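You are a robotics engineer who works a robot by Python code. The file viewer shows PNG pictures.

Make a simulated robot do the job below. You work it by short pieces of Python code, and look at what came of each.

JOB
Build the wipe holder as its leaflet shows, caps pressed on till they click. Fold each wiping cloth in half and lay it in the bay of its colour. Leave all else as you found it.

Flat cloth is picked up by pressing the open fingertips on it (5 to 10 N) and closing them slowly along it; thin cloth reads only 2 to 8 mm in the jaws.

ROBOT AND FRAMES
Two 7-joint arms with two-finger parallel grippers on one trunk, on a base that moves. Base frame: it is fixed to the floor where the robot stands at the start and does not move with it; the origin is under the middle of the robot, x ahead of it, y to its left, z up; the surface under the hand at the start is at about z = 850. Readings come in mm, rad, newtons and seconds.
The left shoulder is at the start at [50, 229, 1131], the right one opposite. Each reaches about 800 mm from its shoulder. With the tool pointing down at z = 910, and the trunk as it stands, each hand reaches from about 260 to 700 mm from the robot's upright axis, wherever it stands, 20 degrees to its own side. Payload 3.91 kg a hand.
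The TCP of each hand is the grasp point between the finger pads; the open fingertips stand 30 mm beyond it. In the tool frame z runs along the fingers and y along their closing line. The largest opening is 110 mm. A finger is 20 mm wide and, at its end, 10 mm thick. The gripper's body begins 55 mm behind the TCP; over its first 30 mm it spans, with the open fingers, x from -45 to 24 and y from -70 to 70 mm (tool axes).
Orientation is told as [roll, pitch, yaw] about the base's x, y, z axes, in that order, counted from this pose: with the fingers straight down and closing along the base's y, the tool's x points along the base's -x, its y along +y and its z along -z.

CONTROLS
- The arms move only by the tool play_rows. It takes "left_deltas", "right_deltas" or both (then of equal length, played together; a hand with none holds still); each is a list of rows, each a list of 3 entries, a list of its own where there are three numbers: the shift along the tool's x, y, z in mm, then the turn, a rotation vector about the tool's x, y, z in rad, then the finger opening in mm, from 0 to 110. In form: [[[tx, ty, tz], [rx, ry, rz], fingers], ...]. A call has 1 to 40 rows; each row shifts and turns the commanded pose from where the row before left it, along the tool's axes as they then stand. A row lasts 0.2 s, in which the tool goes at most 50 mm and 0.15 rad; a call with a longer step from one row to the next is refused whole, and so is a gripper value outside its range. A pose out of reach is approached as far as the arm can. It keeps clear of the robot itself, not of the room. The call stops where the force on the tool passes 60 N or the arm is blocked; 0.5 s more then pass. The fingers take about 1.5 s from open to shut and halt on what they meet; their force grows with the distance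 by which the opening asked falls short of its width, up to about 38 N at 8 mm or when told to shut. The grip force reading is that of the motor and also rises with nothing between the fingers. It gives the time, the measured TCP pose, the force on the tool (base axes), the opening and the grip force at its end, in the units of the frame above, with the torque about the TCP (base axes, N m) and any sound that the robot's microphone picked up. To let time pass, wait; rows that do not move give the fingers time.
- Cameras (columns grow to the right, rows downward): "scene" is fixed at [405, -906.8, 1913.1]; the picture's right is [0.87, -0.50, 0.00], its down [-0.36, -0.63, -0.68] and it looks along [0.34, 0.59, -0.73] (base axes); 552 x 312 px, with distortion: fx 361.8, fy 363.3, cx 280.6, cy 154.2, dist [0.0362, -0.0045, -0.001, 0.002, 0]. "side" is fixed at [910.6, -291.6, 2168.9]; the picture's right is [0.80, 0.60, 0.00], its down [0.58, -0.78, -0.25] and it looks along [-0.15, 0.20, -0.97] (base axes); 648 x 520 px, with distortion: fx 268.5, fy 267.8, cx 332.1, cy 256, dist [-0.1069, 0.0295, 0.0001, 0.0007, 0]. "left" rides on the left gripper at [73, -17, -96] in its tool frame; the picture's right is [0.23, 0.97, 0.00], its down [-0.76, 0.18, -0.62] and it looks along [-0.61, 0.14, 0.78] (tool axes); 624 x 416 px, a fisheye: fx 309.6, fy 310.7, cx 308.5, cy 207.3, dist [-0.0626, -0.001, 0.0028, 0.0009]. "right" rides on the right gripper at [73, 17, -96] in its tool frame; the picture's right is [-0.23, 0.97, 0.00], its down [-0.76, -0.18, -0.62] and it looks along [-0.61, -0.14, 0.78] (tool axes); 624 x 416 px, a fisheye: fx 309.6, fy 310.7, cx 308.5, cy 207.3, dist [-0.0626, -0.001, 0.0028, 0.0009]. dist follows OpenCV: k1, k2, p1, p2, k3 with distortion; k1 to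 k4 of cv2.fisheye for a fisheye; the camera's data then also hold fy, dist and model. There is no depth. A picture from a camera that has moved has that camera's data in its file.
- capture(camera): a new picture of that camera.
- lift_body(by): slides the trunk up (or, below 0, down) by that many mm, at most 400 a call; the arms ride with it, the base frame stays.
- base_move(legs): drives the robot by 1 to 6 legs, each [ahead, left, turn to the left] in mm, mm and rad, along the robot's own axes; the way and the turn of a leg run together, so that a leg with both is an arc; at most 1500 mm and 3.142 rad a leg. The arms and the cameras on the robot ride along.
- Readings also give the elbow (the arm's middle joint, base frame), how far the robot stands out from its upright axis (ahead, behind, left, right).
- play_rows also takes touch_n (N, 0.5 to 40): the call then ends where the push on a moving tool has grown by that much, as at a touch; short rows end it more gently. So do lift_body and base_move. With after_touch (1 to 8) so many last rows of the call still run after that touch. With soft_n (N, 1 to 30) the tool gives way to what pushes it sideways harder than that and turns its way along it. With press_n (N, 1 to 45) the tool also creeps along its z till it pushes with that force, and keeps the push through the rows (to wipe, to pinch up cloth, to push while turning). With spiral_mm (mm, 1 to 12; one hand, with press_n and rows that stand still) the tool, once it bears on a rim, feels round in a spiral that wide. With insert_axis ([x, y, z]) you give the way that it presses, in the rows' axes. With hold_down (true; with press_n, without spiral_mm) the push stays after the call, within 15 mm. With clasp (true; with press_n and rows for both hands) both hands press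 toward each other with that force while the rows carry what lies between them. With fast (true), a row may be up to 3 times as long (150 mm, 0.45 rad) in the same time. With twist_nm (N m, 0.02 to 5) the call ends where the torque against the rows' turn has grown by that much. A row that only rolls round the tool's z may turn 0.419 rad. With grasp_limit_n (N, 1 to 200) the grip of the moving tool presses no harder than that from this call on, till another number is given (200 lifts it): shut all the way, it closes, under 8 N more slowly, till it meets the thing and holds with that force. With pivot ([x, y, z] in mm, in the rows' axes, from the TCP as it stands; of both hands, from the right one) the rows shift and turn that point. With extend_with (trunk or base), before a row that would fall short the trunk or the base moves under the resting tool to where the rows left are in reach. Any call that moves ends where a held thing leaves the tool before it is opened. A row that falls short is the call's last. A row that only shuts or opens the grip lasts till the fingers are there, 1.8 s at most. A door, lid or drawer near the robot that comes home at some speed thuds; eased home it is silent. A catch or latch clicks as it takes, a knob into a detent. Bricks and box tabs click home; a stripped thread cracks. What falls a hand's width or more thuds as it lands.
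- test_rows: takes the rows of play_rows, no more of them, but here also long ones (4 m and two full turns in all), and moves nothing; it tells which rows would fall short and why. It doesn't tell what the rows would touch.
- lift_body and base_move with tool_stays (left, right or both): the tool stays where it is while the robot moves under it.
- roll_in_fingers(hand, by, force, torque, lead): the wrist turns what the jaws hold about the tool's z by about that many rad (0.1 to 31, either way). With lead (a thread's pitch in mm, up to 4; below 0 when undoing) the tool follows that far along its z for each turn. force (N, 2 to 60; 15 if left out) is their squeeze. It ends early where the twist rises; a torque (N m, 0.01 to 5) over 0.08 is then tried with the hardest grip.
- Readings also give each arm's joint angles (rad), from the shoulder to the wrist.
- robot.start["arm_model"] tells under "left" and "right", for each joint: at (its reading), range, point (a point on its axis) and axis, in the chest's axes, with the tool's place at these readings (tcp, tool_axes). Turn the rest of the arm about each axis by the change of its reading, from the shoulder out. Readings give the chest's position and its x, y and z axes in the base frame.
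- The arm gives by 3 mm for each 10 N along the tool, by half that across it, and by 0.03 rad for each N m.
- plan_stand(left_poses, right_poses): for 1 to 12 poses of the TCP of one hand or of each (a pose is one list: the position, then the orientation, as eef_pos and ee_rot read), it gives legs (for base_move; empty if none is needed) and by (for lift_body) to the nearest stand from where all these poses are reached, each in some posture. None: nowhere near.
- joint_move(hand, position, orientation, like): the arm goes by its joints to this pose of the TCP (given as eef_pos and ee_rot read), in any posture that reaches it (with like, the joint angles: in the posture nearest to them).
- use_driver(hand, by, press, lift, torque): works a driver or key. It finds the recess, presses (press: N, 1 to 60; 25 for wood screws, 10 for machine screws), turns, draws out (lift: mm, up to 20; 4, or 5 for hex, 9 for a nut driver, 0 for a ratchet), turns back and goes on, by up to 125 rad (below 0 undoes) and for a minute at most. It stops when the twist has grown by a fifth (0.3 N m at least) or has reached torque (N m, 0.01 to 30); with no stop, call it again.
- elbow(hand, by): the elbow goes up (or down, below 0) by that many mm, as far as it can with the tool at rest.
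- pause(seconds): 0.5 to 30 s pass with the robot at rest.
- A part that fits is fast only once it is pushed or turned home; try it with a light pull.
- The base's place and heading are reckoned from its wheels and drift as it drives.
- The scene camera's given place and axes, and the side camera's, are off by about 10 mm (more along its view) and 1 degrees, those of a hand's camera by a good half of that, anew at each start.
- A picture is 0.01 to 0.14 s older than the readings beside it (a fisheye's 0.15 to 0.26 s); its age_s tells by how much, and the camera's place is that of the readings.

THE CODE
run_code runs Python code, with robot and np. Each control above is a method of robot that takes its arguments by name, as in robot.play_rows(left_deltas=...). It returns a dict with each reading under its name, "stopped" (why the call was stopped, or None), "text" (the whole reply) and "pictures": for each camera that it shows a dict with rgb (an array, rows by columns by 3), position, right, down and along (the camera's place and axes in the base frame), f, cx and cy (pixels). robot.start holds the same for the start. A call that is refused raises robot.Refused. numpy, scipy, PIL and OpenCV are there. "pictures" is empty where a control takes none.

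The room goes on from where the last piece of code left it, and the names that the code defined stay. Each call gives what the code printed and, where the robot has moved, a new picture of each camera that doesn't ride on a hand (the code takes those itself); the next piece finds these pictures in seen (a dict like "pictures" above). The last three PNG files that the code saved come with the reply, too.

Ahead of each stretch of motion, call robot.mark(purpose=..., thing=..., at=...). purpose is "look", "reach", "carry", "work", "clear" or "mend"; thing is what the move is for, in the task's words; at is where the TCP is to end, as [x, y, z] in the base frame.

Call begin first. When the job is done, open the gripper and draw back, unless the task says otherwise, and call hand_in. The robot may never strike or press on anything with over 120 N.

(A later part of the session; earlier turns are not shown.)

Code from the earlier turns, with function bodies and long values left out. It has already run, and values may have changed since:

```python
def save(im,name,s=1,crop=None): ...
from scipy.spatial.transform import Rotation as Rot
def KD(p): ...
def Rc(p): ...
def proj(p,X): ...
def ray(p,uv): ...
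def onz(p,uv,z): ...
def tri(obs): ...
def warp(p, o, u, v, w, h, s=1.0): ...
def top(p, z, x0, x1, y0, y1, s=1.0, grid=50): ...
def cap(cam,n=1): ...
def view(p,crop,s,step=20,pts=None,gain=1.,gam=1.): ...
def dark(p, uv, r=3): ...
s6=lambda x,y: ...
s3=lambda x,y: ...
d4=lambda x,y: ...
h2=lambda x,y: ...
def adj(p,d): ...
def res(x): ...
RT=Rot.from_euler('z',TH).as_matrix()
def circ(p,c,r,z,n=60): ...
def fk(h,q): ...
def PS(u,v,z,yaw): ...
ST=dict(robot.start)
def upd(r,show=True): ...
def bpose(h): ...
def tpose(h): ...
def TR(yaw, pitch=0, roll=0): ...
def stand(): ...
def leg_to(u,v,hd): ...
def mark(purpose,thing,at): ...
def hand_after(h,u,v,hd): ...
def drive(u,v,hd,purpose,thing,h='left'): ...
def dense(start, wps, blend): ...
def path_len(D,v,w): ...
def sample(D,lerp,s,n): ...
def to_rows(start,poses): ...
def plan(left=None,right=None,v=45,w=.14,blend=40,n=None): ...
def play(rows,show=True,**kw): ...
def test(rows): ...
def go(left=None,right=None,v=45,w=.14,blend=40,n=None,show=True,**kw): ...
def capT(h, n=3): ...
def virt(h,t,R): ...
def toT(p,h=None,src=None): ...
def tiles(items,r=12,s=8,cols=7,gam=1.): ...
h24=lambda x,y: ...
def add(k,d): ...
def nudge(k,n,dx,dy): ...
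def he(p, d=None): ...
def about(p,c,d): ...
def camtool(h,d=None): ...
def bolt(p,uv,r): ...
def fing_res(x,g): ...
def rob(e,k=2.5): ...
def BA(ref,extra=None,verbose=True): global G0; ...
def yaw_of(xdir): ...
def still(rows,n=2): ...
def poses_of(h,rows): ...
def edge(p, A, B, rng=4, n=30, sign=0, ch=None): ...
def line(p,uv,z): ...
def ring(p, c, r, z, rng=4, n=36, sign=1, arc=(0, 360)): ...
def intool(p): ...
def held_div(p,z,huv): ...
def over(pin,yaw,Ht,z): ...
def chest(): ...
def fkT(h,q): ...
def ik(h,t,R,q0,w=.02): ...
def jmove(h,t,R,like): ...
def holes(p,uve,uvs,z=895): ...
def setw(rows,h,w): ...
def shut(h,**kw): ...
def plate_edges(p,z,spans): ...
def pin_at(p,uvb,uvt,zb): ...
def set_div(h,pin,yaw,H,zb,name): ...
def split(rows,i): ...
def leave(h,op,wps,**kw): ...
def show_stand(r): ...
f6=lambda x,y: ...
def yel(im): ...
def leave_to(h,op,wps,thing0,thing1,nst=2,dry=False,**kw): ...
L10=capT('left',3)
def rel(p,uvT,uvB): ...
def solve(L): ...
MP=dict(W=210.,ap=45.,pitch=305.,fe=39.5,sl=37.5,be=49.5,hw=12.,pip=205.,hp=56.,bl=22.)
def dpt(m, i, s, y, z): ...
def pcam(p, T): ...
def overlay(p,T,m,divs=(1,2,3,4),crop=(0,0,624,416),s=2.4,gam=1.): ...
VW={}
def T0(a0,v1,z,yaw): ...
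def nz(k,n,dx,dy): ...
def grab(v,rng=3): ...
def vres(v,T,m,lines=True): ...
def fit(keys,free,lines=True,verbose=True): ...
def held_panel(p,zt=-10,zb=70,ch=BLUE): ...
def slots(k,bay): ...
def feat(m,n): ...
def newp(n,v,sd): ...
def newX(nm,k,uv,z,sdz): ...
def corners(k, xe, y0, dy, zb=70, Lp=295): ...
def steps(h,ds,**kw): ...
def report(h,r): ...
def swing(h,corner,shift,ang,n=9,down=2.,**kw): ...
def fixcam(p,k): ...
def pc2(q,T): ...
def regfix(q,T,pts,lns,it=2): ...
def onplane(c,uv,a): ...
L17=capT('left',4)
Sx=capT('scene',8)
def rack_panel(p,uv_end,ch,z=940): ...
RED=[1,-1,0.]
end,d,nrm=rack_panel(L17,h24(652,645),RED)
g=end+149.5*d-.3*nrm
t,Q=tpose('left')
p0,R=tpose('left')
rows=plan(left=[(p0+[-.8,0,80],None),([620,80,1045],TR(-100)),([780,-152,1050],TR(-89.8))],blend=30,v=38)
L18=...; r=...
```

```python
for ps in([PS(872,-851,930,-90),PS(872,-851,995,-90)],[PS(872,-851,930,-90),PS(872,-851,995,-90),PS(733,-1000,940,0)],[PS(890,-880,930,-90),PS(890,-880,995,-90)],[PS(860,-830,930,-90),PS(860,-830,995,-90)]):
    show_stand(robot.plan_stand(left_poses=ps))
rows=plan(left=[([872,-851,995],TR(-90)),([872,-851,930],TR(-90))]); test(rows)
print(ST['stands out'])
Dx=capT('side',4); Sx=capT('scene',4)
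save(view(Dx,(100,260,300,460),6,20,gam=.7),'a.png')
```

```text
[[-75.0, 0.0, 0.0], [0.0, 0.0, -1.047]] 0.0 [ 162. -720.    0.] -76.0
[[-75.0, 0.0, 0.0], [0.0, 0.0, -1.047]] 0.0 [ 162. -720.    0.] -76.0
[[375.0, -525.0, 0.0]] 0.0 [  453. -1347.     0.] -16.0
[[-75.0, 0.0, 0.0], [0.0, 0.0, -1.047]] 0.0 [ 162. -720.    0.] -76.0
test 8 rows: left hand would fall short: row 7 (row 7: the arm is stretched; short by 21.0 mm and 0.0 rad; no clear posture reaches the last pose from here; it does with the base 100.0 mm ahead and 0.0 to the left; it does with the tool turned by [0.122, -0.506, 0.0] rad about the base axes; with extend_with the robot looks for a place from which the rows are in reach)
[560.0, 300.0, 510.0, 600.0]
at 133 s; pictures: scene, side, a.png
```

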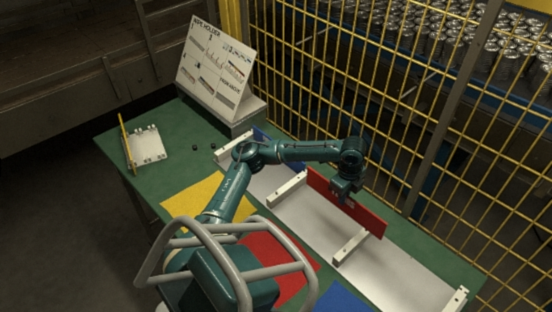

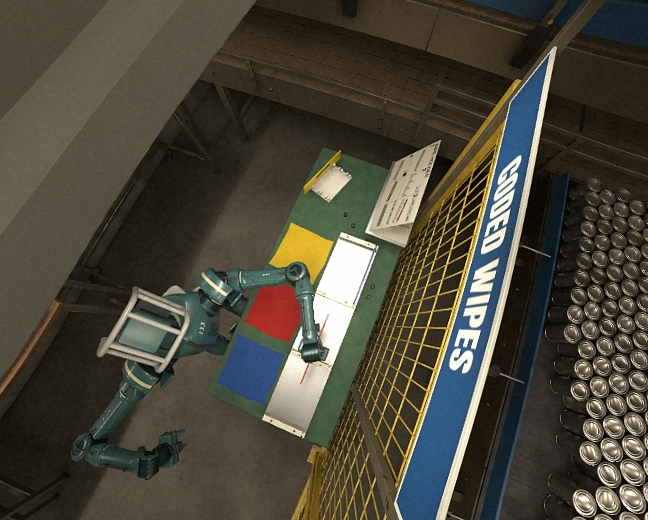

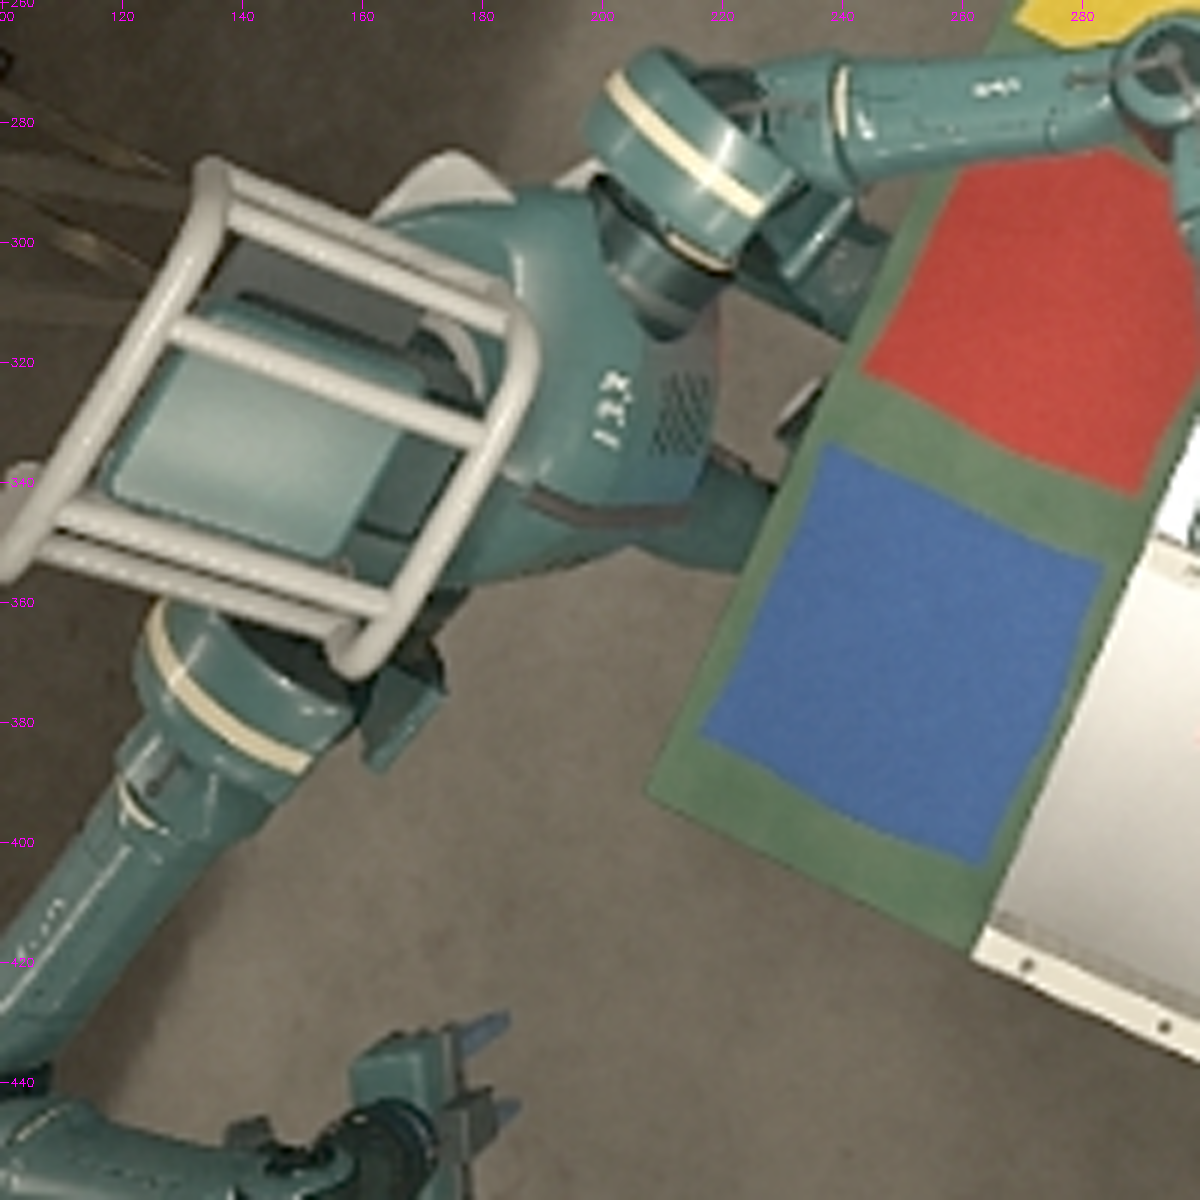

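```python
mark('carry','red panel',tpose('left')[0])
r=upd(robot.base_move(legs=[[-55.,0.,-.15],[-20.,-6.,-.80]],tool_stays='left')); print(stand())
```

```text
t 141.3 stopped: None
left [ 780.9 -617.  1053.2] [  0.11  -0.29 -88.82] F [-0.4 -0.  -1.2] w 4.6 g 38.1 q [ 1.7   2.2  -1.23  1.82  1.61 -2.01 -0.71]
right [  -77.8 -1122.2  1030. ] [  0.4    0.29 -21.44] F [-0.5  0.   0.1] w 45.5 g 0.0 q [ 1.62  1.56 -1.27  2.22  1.79 -1.85 -0.16]
['stops so far: 2']
(array([ 164.8, -706.7, 1128.4]), -69.65)
at 141 s; pictures: scene, side
```

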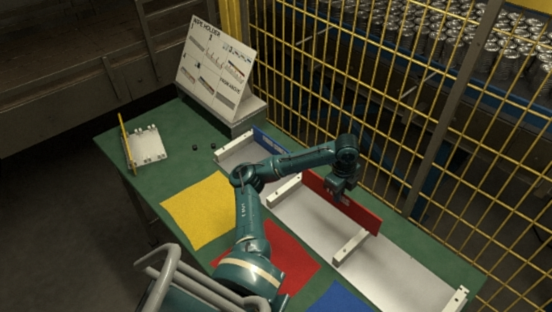

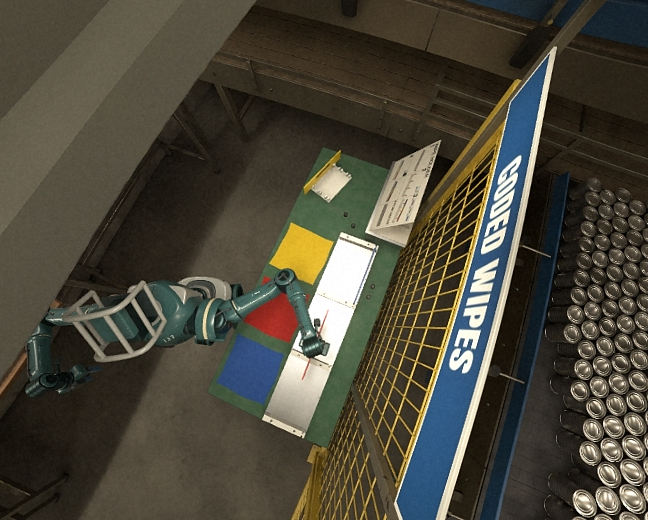

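```python
L19=capT('left',6)
VW['L18']['T']=T0(676,-87,855.5,0)
VW['L18']['pts']={'pip:2':dark(L18,h24(1040,63),4),'he:3':h24(527,357),'T:3':h24(521,373)}
VW['L18']['ln']=['front:-490:-590','front:-640:-850','back:-480:-590','F:3','E:3','L:3:-35:35','R:3:-35:-10','R:3:10:35','L:3:125:142']
VW['L19']=dict(p=L19,T=T0(676,-87,855.5,0),pts={})
save(overlay(L19,VW['L19']['T'],MP,(3,4)),'l.png')
save(tiles([(n,L18,uv) for n,uv in VW['L18']['pts'].items()]+[('sL',L18,h24(920,421)),('sR',L18,h24(906,456))],12,10,5,1.3),'a.png')
```

```text
at 141 s; pictures: l.png, a.png
```

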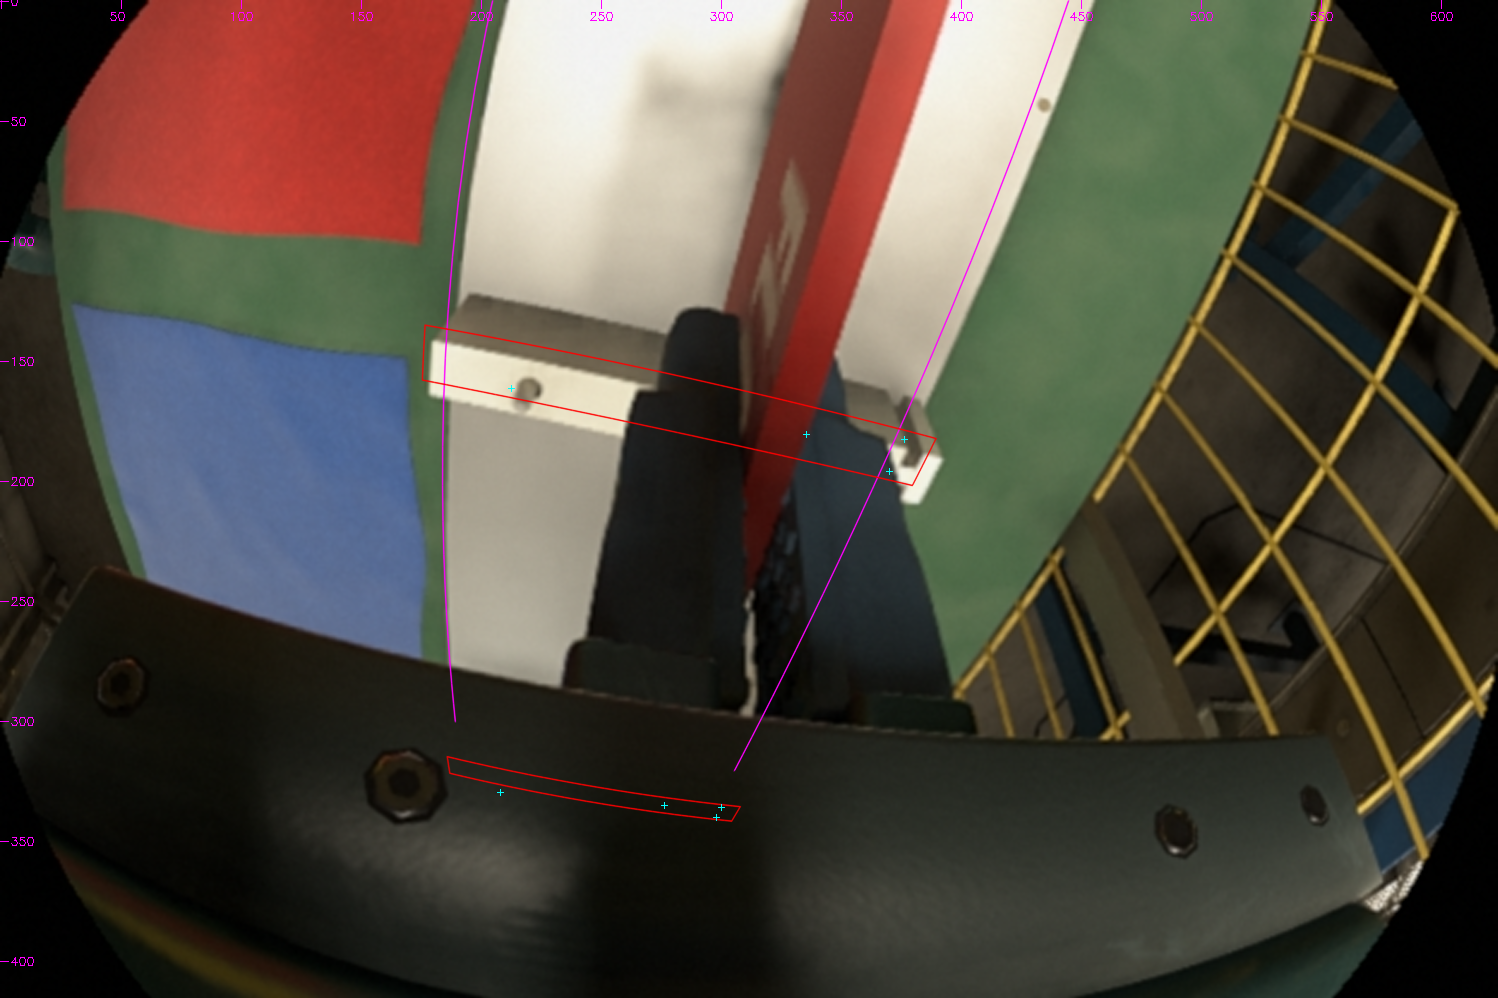

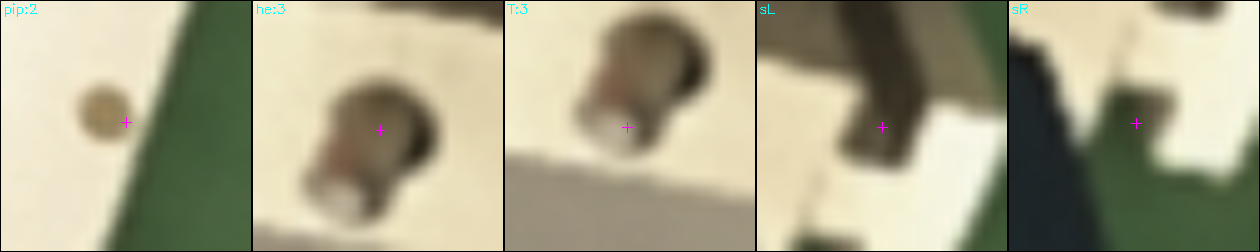

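```python
del VW['L16']
nz('L18','pip:2',-17,-8); nz('L18','he:3',2,0); nz('L18','T:3',-3,1); VW['L18']['pts']['sL:3']=np.array(h24(920,421))+[.2,.1]
VW['L19']['pts']={'pip:2':h24(1044,104),'he:3':h24(529,389),'T:3':h24(522,406),'sL:3':h24(912,459)}
VW['L19']['ln']=['front:-480:-590','front:-640:-840','back:-470:-590','F:3','E:3','L:3:-35:35','R:3:-35:-10','R:3:10:30']
for k in('L18','L19'): VW[k]['ed']={}
fit(['L18','L19'],[],False,False)
for rng in(5,2):
    for k in('L18','L19'): grab(VW[k],rng)
    fit(['L18','L19'],[],True,False)
fit([k for k in VW],[n for n in MP if n!='bl'],True,False); fit(['L18','L19'],[],True,True)
print({n:round(MP[n],3) for n in MP})
hp=held_panel(L19,-11,73,RED)
A,B,M=slots('L19',3); print(A.round(2),B.round(2),np.linalg.norm(A-B),yaw_of(A-B))
```

```text
cost 11.1 {}
L18 [678.2 -85.9 854.4] [-0.28  0.44  0.01] {'pip:2': [0.1, -0.0], 'he:3': [-0.1, -0.1], 'T:3': [-0.0, 0.0], 'sL:3': [0.1, 0.2], 'front:-490:-590': (0.01, 0.12), 'front:-640:-850': (0.08, 0.29), 'back:-480:-590': (-0.04, 0.09), 'F:3': (-0.01, 0.12), 'E:3': (0.08, 0.05), 'L:3:-35:35': (0.07, 0.07), 'R:3:-35:-10': (-0.08, 0.11), 'R:3:10:35': (-0.05, 0.07), 'L:3:125:142': (0.05, 0.1)}
L19 [691.3 -90.  858.5] [-0.03  0.1  -0.96] {'pip:2': [-0.2, -0.1], 'he:3': [-0.1, -0.3], 'T:3': [-0.1, -0.1], 'sL:3': [-0.0, 0.1], 'front:-480:-590': (-0.08, 0.12), 'front:-640:-840': (0.01, 0.35), 'back:-470:-590': (-0.0, 0.08), 'F:3': (-0.12, 0.07), 'E:3': (-0.03, 0.07), 'L:3:-35:35': (0.01, 0.08), 'R:3:-35:-10': (0.01, 0.08), 'R:3:10:30': (-0.08, 0.07)}
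{'W': np.float64(208.04), 'ap': np.float64(44.25), 'pitch': np.float64(307.708), 'fe': np.float64(39.617), 'sl': np.float64(37.996), 'be': np.float64(50.117), 'hw': np.float64(12.073), 'pip': np.float64(203.628), 'hp': np.float64(56.551), 'bl': 22.0, 'da1': np.float64(0.748), 'db1': np.float64(0.374), 'ps1': np.float64(0.002), 'da2': np.float64(0.427), 'db2': np.float64(0.206), 'ps2': np.float64(0.011), 'da3': np.float64(-0.079), 'db3': np.float64(-0.213), 'ps3': np.float64(-0.01), 'da4': np.float64(0.557), 'db4': np.float64(0.502), 'ps4': np.float64(0.002), 'pb1': np.float64(-7.677), 'pb2': np.float64(-0.623), 'pb3': np.float64(7.692), 'ta': np.float64(317.25), 'ts': np.float64(0.002), 'c3a': np.float64(247.832), 'c3b': np.float64(-181.911), 'c3z': np.float64(13.0), 'yFRa': np.float64(-27.965), 'yFRb': np.float64(-286.003), 'yFRz': np.float64(-3.802)}
far top [39.13  3.22] -0.08 0.05 25
near top [35.54 -1.88] 0.02 0.02 29
near bottom [22.51 -2.32] -2.46 0.63 29
[ 872.33 -712.55  905.11] [  868.03 -1008.33   905.28] 295.8041517457615 -90.83254394157132
at 141 s; pictures: none, as the robot has not moved
```

```python
mark('carry','red panel',[870,-860,932])
R=TR(-90.85,0,3); t=np.array([869.7,-859.8,994])
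rows=plan(left=[([848,-835,1028],TR(-90.5,0,2)),(t,R)],blend=30,v=38); test(rows)
r=play(still(rows))
L20=capT('left',6)
VW['L20']=dict(p=L20,T=VW['L19']['T'].copy(),pts={})
save(overlay(L20,VW['L20']['T'],MP,(4,)),'l.png')
```

```text
test 9 rows: every row is in reach
t 143.5 stopped: None
left [ 869.4 -859.9  993.7] [ -0.17   2.92 -90.77] F [-0.4 -0.2 -1. ] w 4.6 g 38.3 q [ 1.17  1.41 -0.9   1.27  1.4  -1.86 -0.56]
right [  -77.7 -1122.6  1029.8] [  0.4    0.29 -21.44] F [-0.1 -0.2  0.2] w 45.5 g 0.0 q [ 1.62  1.56 -1.27  2.22  1.79 -1.85 -0.16]
["left joints allow a turn about the tool's z of: [2.443, -3.491]", 'stops so far: 2']
at 144 s; pictures: scene, side, l.png
```

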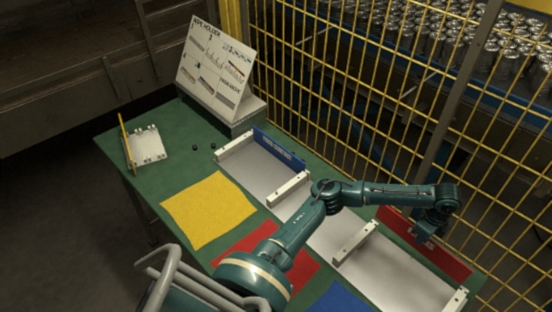

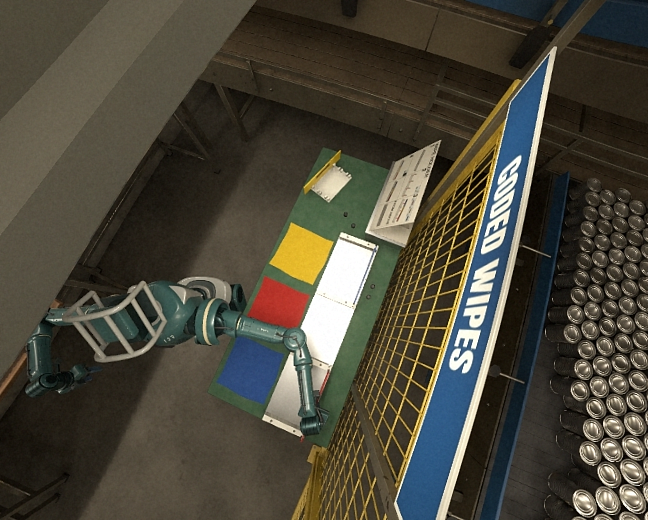

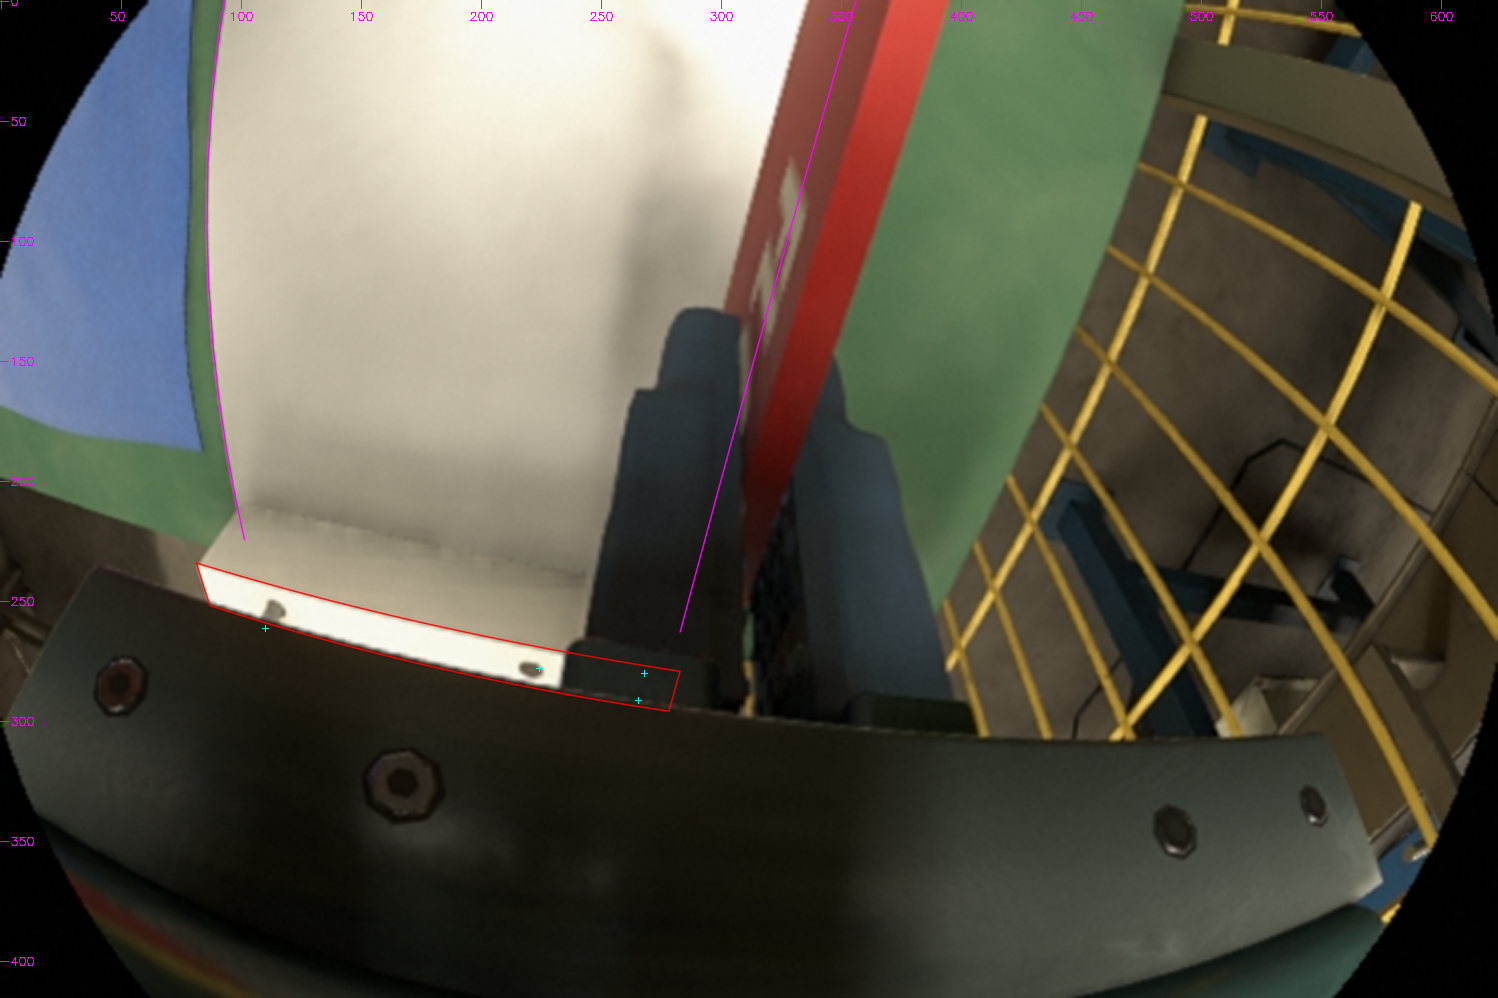

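```python
VW['L20']['pts']={'hs:4':dark(L20,h24(531,669),6)}
VW['L20']['ln']=['front:-700:-895','F:4','L:4:-35:-8','L:4:10:115','tfar:-760:-915']
VW['L19']['ln']+=['tfar:-490:-700']
for k in('L19','L20'): grab(VW[k],3)
fit(['L20'],[],True,False); grab(VW['L20'],2); fit(['L19','L20'],[],True,True)
hp=held_panel(L20,-11,73,RED)
c=intool(L20); uv=edge(c,[52,-2.2,73],[-5,-2.2,73],4,30); print(line(c,uv,73))
cl,cr=corners('L20',-148.5,.5,np.radians(.05),73)
print('left corner',cl.round(2),'slot',dpt(MP,3,110+MP['sl'],-4,45).round(2)); print('right corner',cr.round(2),'slot',dpt(MP,4,110+MP['sl'],4,45).round(2))
save(overlay(L20,VW['L20']['T'],MP,(4,),(60,190,300,320),6),'l.png')
```

```text
cost 59.3 {}
L19 [689.7 -90.4 855.2] [-0.28 -0.44 -0.81] {'pip:2': [-0.2, -0.2], 'he:3': [-0.4, -0.4], 'T:3': [-0.6, -0.2], 'sL:3': [-0.1, 0.5], 'front:-480:-590': (0.09, 0.12), 'front:-640:-840': (0.32, 0.5), 'back:-470:-590': (0.21, 0.18), 'F:3': (0.04, 0.05), 'E:3': (-0.3, 0.04), 'L:3:-35:35': (0.03, 0.08), 'R:3:-35:-10': (0.06, 0.13), 'R:3:10:30': (-0.13, 0.08), 'tfar:-490:-700': (-1.14, 0.19)}
L20 [683.9 -94.1 850.8] [-0.32 -1.32 -0.62] {'hs:4': [0.4, -0.8], 'front:-700:-895': (0.15, 0.29), 'F:4': (0.08, 0.05), 'L:4:-35:-8': (0.2, 0.11), 'L:4:10:115': (-0.87, 0.33), 'tfar:-760:-915': (-0.01, 0.54)}
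far top [37.05  3.08] -0.3 0.08 25
near top [36.16 -1.99] 0.05 0.01 29
near bottom [24.32 -1.75] 0.19 0.03 29
(array([24.32863547, -1.74959754]), array([-0.99999345, -0.00361883]), np.float64(0.03295904205852137), np.int64(29))
left corner [ 196.55 -613.01   68.68] slot [ 192.12 -620.54   45.  ]
right corner [ 195.19 -909.62   51.94] slot [ 192.79 -918.43   45.  ]
at 144 s; pictures: l.png
```

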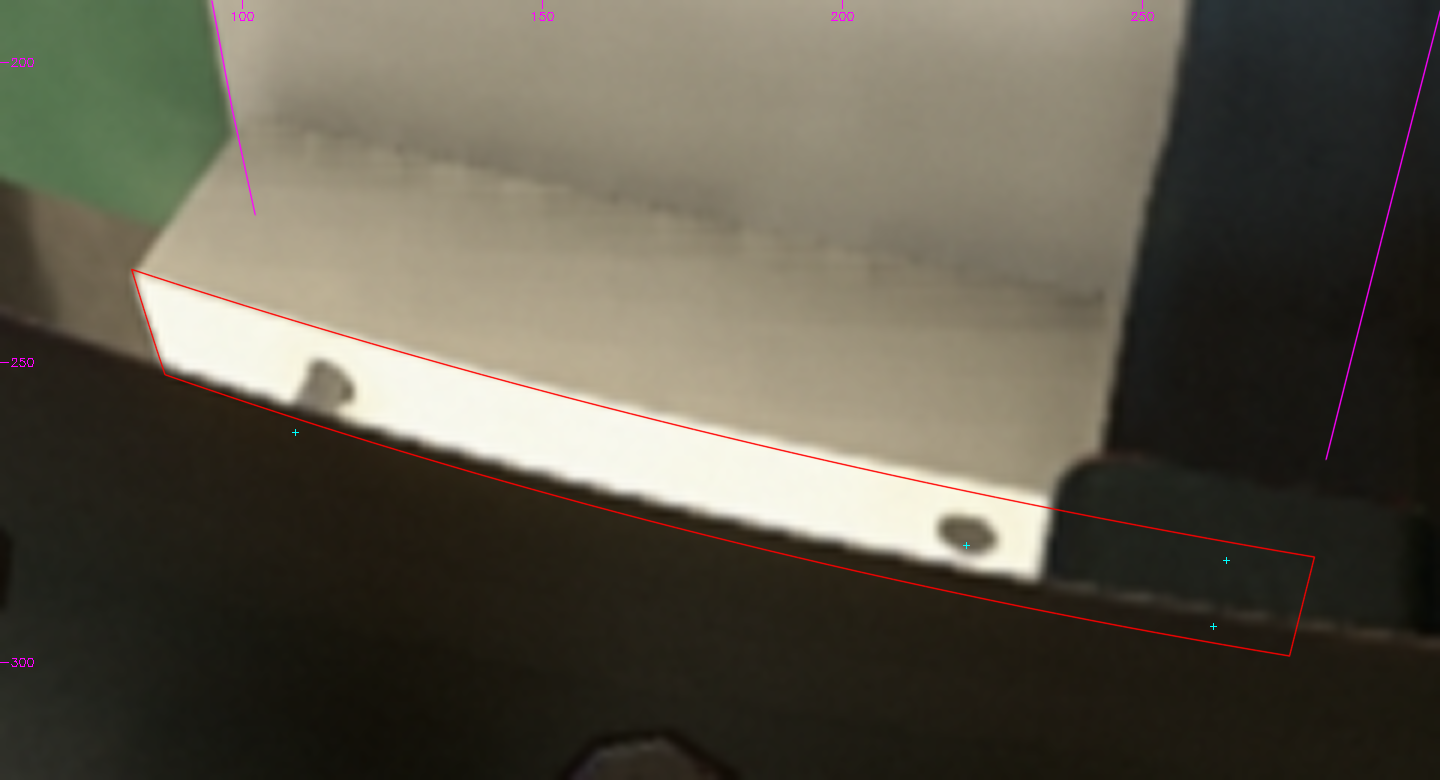

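```python
def grab(v,rng=3):
    q=pcam(v['p'],v['T']); v['ed']={}
    for n in v['ln']:
        A,B=feat(MP,n); L_=np.linalg.norm(np.diff(proj(q,[A,B]),axis=0)); uv=edge(q,A,B,rng,int(np.clip(L_/6,4,16)),ch=[-1,1,0] if n.startswith('tfar') else None)
        if len(uv)>=2: v['ed'][n]=uv
VW['L20']['pts']={'hs:4':np.array([220.8,278.6])}
VW['L20']['T']=T0(691.3,-90,856,-.96); VW['L19']['T']=T0(691.3,-90,858,-.96)
VW['L18']['ln']+=['tfar:-490:-700']
VW['L20']['ln']=['front:-700:-895','F:4','L:4:-35:-8','L:4:10:115','tfar:-760:-915']
for it_ in range(2):
    for k in VW: grab(VW[k],3.5 if it_==0 else 2)
    fit(list(VW),[n for n in MP if n!='bl'],True,False)
fit(['L14','L15','L18','L19','L20'],[],True,True); print({n:round(float(MP[n]),3) for n in MP})
cl,cr=corners('L20',-148.5,.65,np.radians(.08),73)
print('left corner',cl.round(2),'slot',dpt(MP,3,110+MP['sl'],-4,45).round(2)); print('right corner',cr.round(2),'slot',dpt(MP,4,110+MP['sl'],4,45).round(2))
save(overlay(L20,VW['L20']['T'],MP,(4,),(60,190,300,320),6),'l.png')
```

```text
cost 40.8 {}
L14 [677.7 -86.6 853.7] [-0.21 -0.97 -0.02] {'sL:1': [-0.1, -0.4], 'sR:1': [-0.1, 0.3], 'pip:1': [0.1, 0.1], 'X:yFR': [-0.1, 0.0], 'front:-20:-280': (-0.02, 0.18), 'back:-30:-140': (0.18, 0.06), 'E:1': (-0.01, 0.04), 'F:2': (0.06, 0.13), 'L:2:-35:-10': (-0.13, 0.14), 'L:2:10:30': (-0.11, 0.11), 'R:2:-35:-10': (0.34, 0.08), 'tfar:-10:-400': (-0.33, 0.44)}
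L15 [677.  -86.4 853.8] [-0.3  -0.55 -0.08] {'hs:2': [-0.1, -0.2], 'X:yFR': [0.1, -0.0], 'front:-85:-280': (0.01, 0.08), 'F:2': (0.08, 0.14), 'L:2:-35:-8': (-0.07, 0.05), 'L:2:10:115': (-0.02, 0.1), 'tfar:-110:-400': (0.05, 0.45)}
L18 [677.  -85.  852.1] [-0.39 -0.08  0.09] {'pip:2': [0.1, 0.0], 'he:3': [-0.2, -0.1], 'T:3': [-0.4, -0.2], 'sL:3': [0.1, 0.1], 'front:-490:-590': (0.08, 0.1), 'front:-640:-850': (0.16, 0.33), 'back:-480:-590': (0.16, 0.1), 'F:3': (0.01, 0.11), 'E:3': (0.03, 0.09), 'L:3:-35:35': (-0.01, 0.08), 'R:3:-35:-10': (-0.08, 0.13), 'R:3:10:35': (-0.02, 0.08), 'L:3:125:142': (0.02, 0.07), 'tfar:-490:-700': (-0.21, 0.1)}
L19 [690.2 -89.1 856. ] [-0.17 -0.39 -0.87] {'pip:2': [-0.2, 0.0], 'he:3': [-0.2, -0.3], 'T:3': [-0.5, -0.2], 'sL:3': [-0.0, 0.1], 'front:-480:-590': (-0.0, 0.14), 'front:-640:-840': (0.11, 0.32), 'back:-470:-590': (0.18, 0.13), 'F:3': (-0.09, 0.08), 'E:3': (-0.11, 0.06), 'L:3:-35:35': (-0.02, 0.1), 'R:3:-35:-10': (0.06, 0.12), 'R:3:10:30': (-0.04, 0.05), 'tfar:-490:-700': (-0.19, 0.1)}
L20 [687.8 -93.  851.2] [-0.26 -0.22 -0.94] {'hs:4': [0.2, 0.0], 'front:-700:-895': (-0.04, 0.14), 'F:4': (-0.03, 0.1), 'L:4:-35:-8': (0.06, 0.07), 'L:4:10:115': (-0.04, 0.1), 'tfar:-760:-915': (-0.0, 0.27)}
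{'W': 208.32, 'ap': 44.519, 'pitch': 308.432, 'fe': 39.801, 'sl': 37.923, 'be': 49.994, 'hw': 12.05, 'pip': 203.923, 'hp': 56.502, 'bl': 22.0, 'da1': 0.828, 'db1': 0.273, 'ps1': 0.003, 'da2': 0.576, 'db2': 0.558, 'ps2': 0.013, 'da3': 0.099, 'db3': 0.014, 'ps3': -0.006, 'da4': 0.431, 'db4': 0.637, 'ps4': 0.004, 'pb1': -7.612, 'pb2': -0.828, 'pb3': 7.895, 'ta': 318.75, 'ts': -0.002, 'c3a': 247.832, 'c3b': -181.911, 'c3z': 13.0, 'yFRa': -27.842, 'yFRb': -286.204, 'yFRz': -3.659}
left corner [ 194.95 -613.04   72.63] slot [ 192.52 -621.38   45.  ]
right corner [ 195.38 -909.66   56.12] slot [ 192.86 -920.3    45.  ]
at 144 s; pictures: l.png
```

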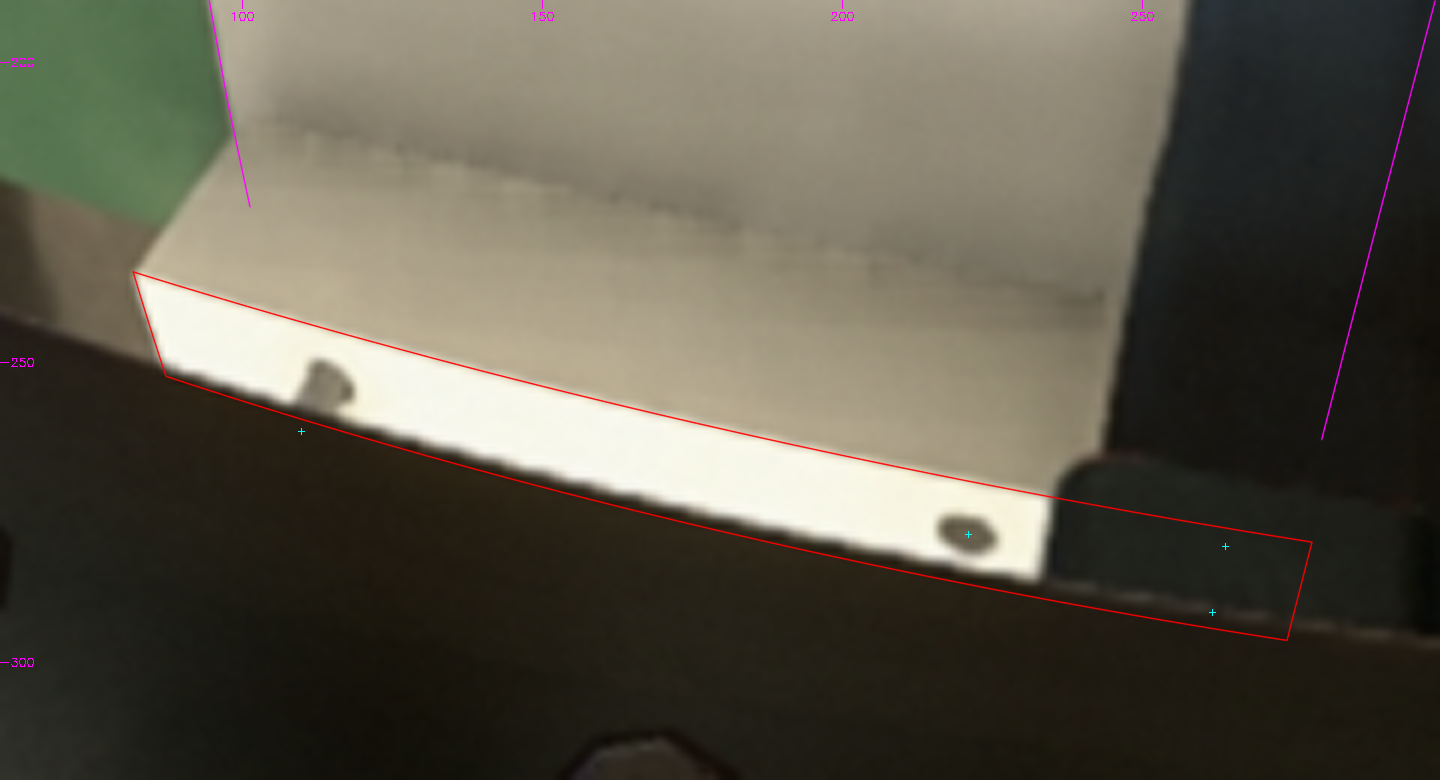

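```python
print((np.array(ST['left_contact_force'])@RT).round(1),(np.array(ST['left_wrist_torque'])@RT).round(2))
mark('work','red panel into its slots',[867,-868,930])
r=steps('left',[[-1.7,-4,-3],[-.85,-2.3,-3],[0,0,-2.5]]+[[0,0,-1.5]]*6+[[0,0,0]],touch_n=3)
```

```text
[-0.4 -0.2 -1. ] [ 0.03 -0.04  0.  ]
None [ 867.6 -866.3  976.1] [ -0.17   2.92 -90.77] F [-0.1 -0.2 -1. ] T [ 0.02 -0.01  0.  ] 4.6 []
at 146 s; pictures: scene, side
```

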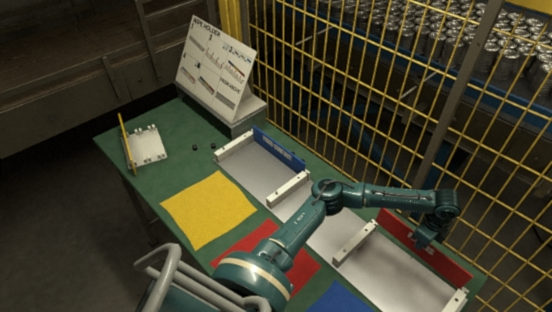

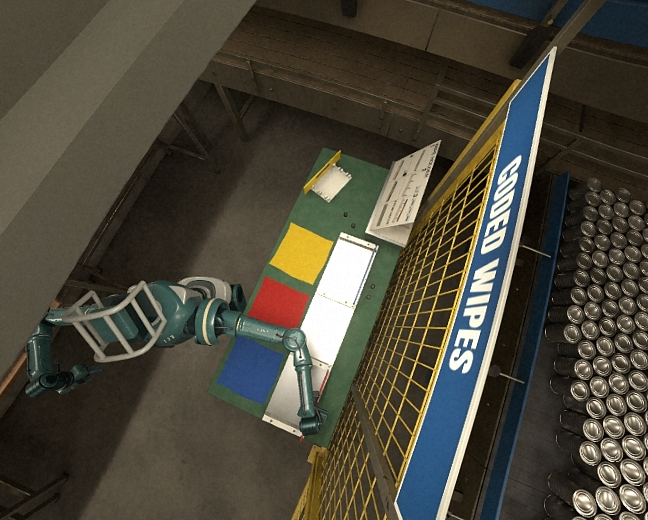

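```python
r=steps('left',[[0,-1.5,0]]*2+[[0,-1,0]]*7+[[0,0,0]],touch_n=1.8)
L21=capT('left',4); save(overlay(L21,VW['L20']['T'],MP,(4,),(40,170,300,320),5),'l.png')
```

```text
stopped in row 7 (left hand): the force on the tool changed by as much as was asked; the commanded pose now lies on the row's line, as far along as the tool got [ 867.7 -872.2  976.2] [ -0.23   2.98 -90.77] F [-0.3  0.5 -1.1] T [ 0.05 -0.02 -0.01] 4.6 []
at 148 s; pictures: scene, side, l.png
```

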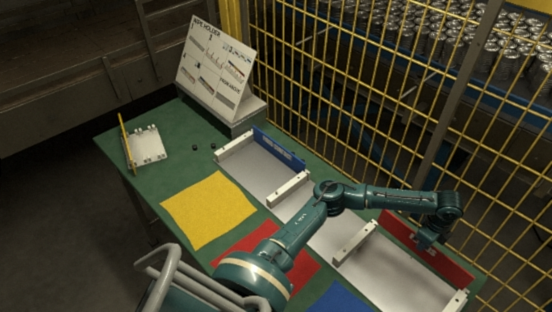

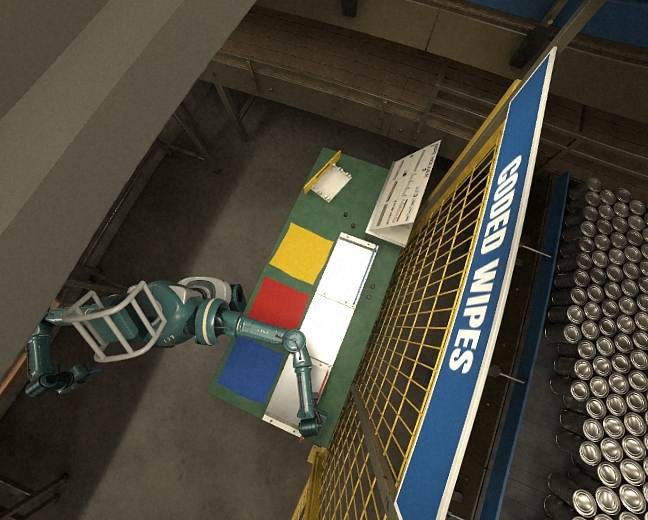

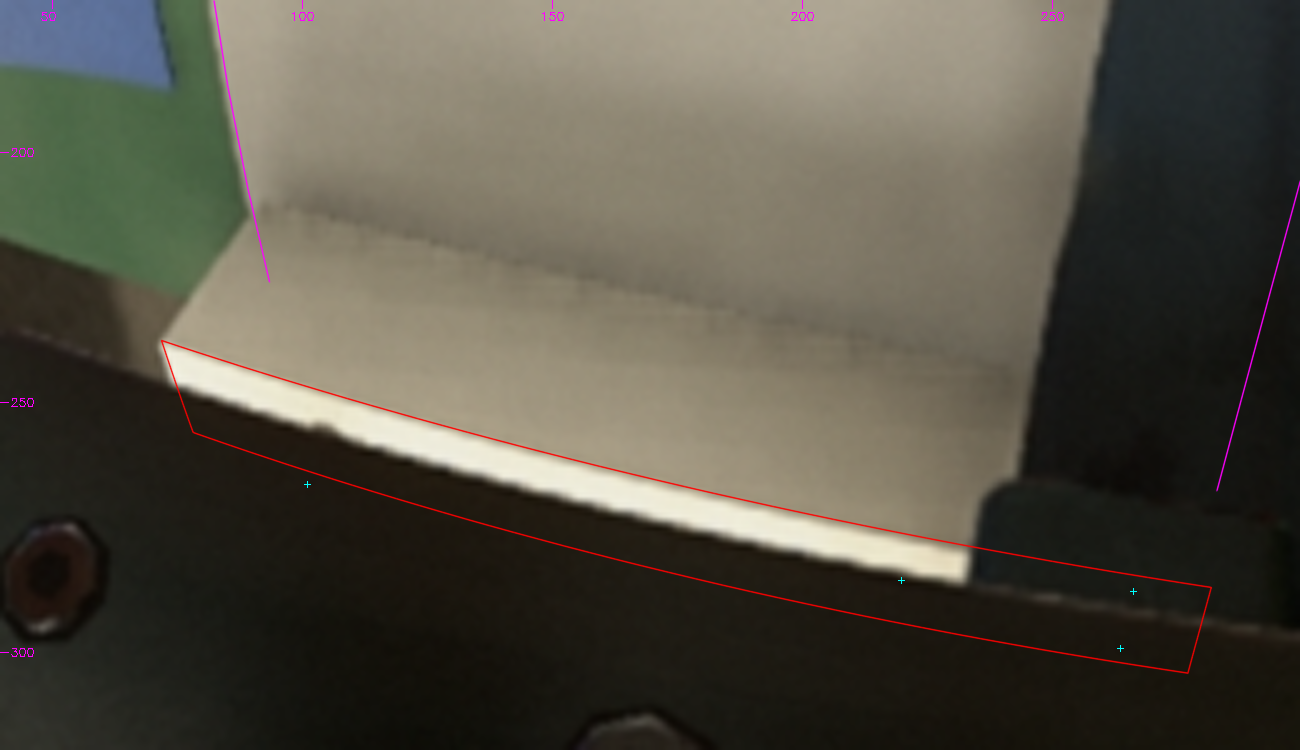

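```python
r=swing('left',np.array([-148.5,0,73]),[0,-.8,0],-3.2,n=9,down=3.,touch_n=3)
if not r['stopped']:
    r=steps('left',[[0,0,-1.5]]*2+[[0,.3,-3]]*2+[[0,.1,-5]]*4+[[0,0,-2.5]]*6,touch_n=4)
```

```text
None [ 867.1 -868.7  964.9] [ -0.11  -0.17 -90.71] F [ 0.4  1.6 -0.9] T [ 0.12 -0.01  0.04] 4.6 []
stopped in row 14 (left hand): the force on the tool changed by as much as was asked; the commanded pose now lies on the row's line, as far along as the tool got [ 867.1 -868.4  927.5] [ -0.17  -0.57 -90.77] F [-0.3  1.   0.1] T [-0.16 -0.02  0.  ] 4.6 []
at 153 s; pictures: scene, side
```

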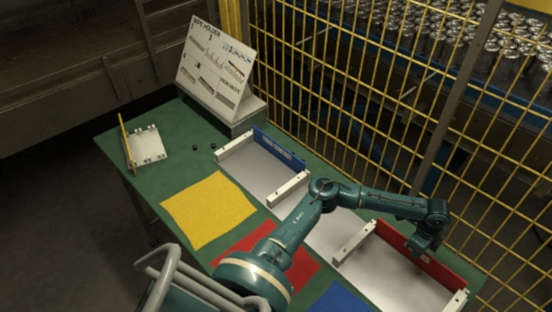

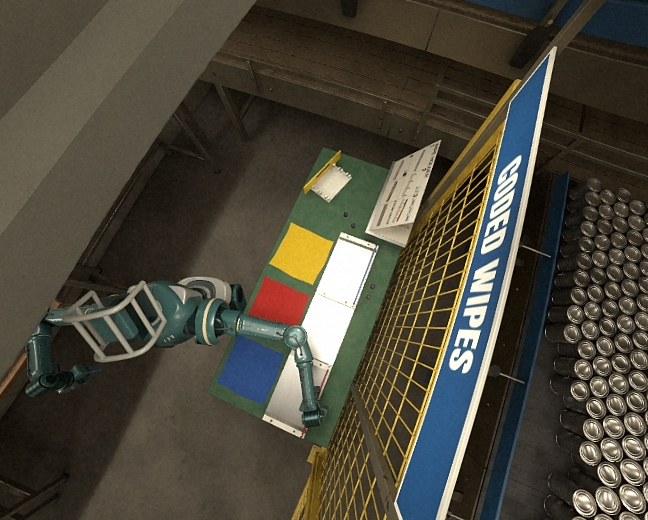

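```python
def before_drive(X,u,v,hd):
    s,h0=stand(); d_=np.array(X,float)-[u,v,0]
    return Rot.from_euler('z',h0-hd,degrees=True).apply(d_)+[s[0],s[1],0]
X=before_drive([468,190,1028],232,-530,-16); print(X)
p0,R=tpose('left')
r=leave_to('left',28,[(p0+[0,0,70],None),([850,-700,1025],TR(-115)),(X,TR(-107.7-53.6))],'red panel','yellow panel',blend=40)
L22=capT('left',4)
VW['L22']=dict(p=L22,T=VW['L19']['T'].copy(),pts={})
save(overlay(L22,VW['L22']['T'],MP,(2,3)),'l.png'); del VW['L22']
Sx=capT('scene',8); save(view(Sx,(350,190,490,312),8,10,gam=.8),'a.png')
```

```text
[ 884.57720645 -470.32137173 1028.        ]
test 13 rows: every row is in reach
t 156.9 stopped: None
left [ 885.  -470.7 1030.1] [   0.     0.  -161.3] F [-0.  -0.2  0.1] w 28.5 g 0.1 q [ 1.27  2.19 -1.28  1.13  1.71 -1.68 -2.63]
right [  -77.7 -1122.7  1029.8] [  0.4    0.29 -21.44] F [-0.5  0.1  0. ] w 45.5 g 0.0 q [ 1.61  1.56 -1.28  2.22  1.78 -1.84 -0.16]
["left joints allow a turn about the tool's z of: [0.349, -5.76]", 'stops so far: 2']
at 157 s; pictures: scene, side, l.png, a.png
```

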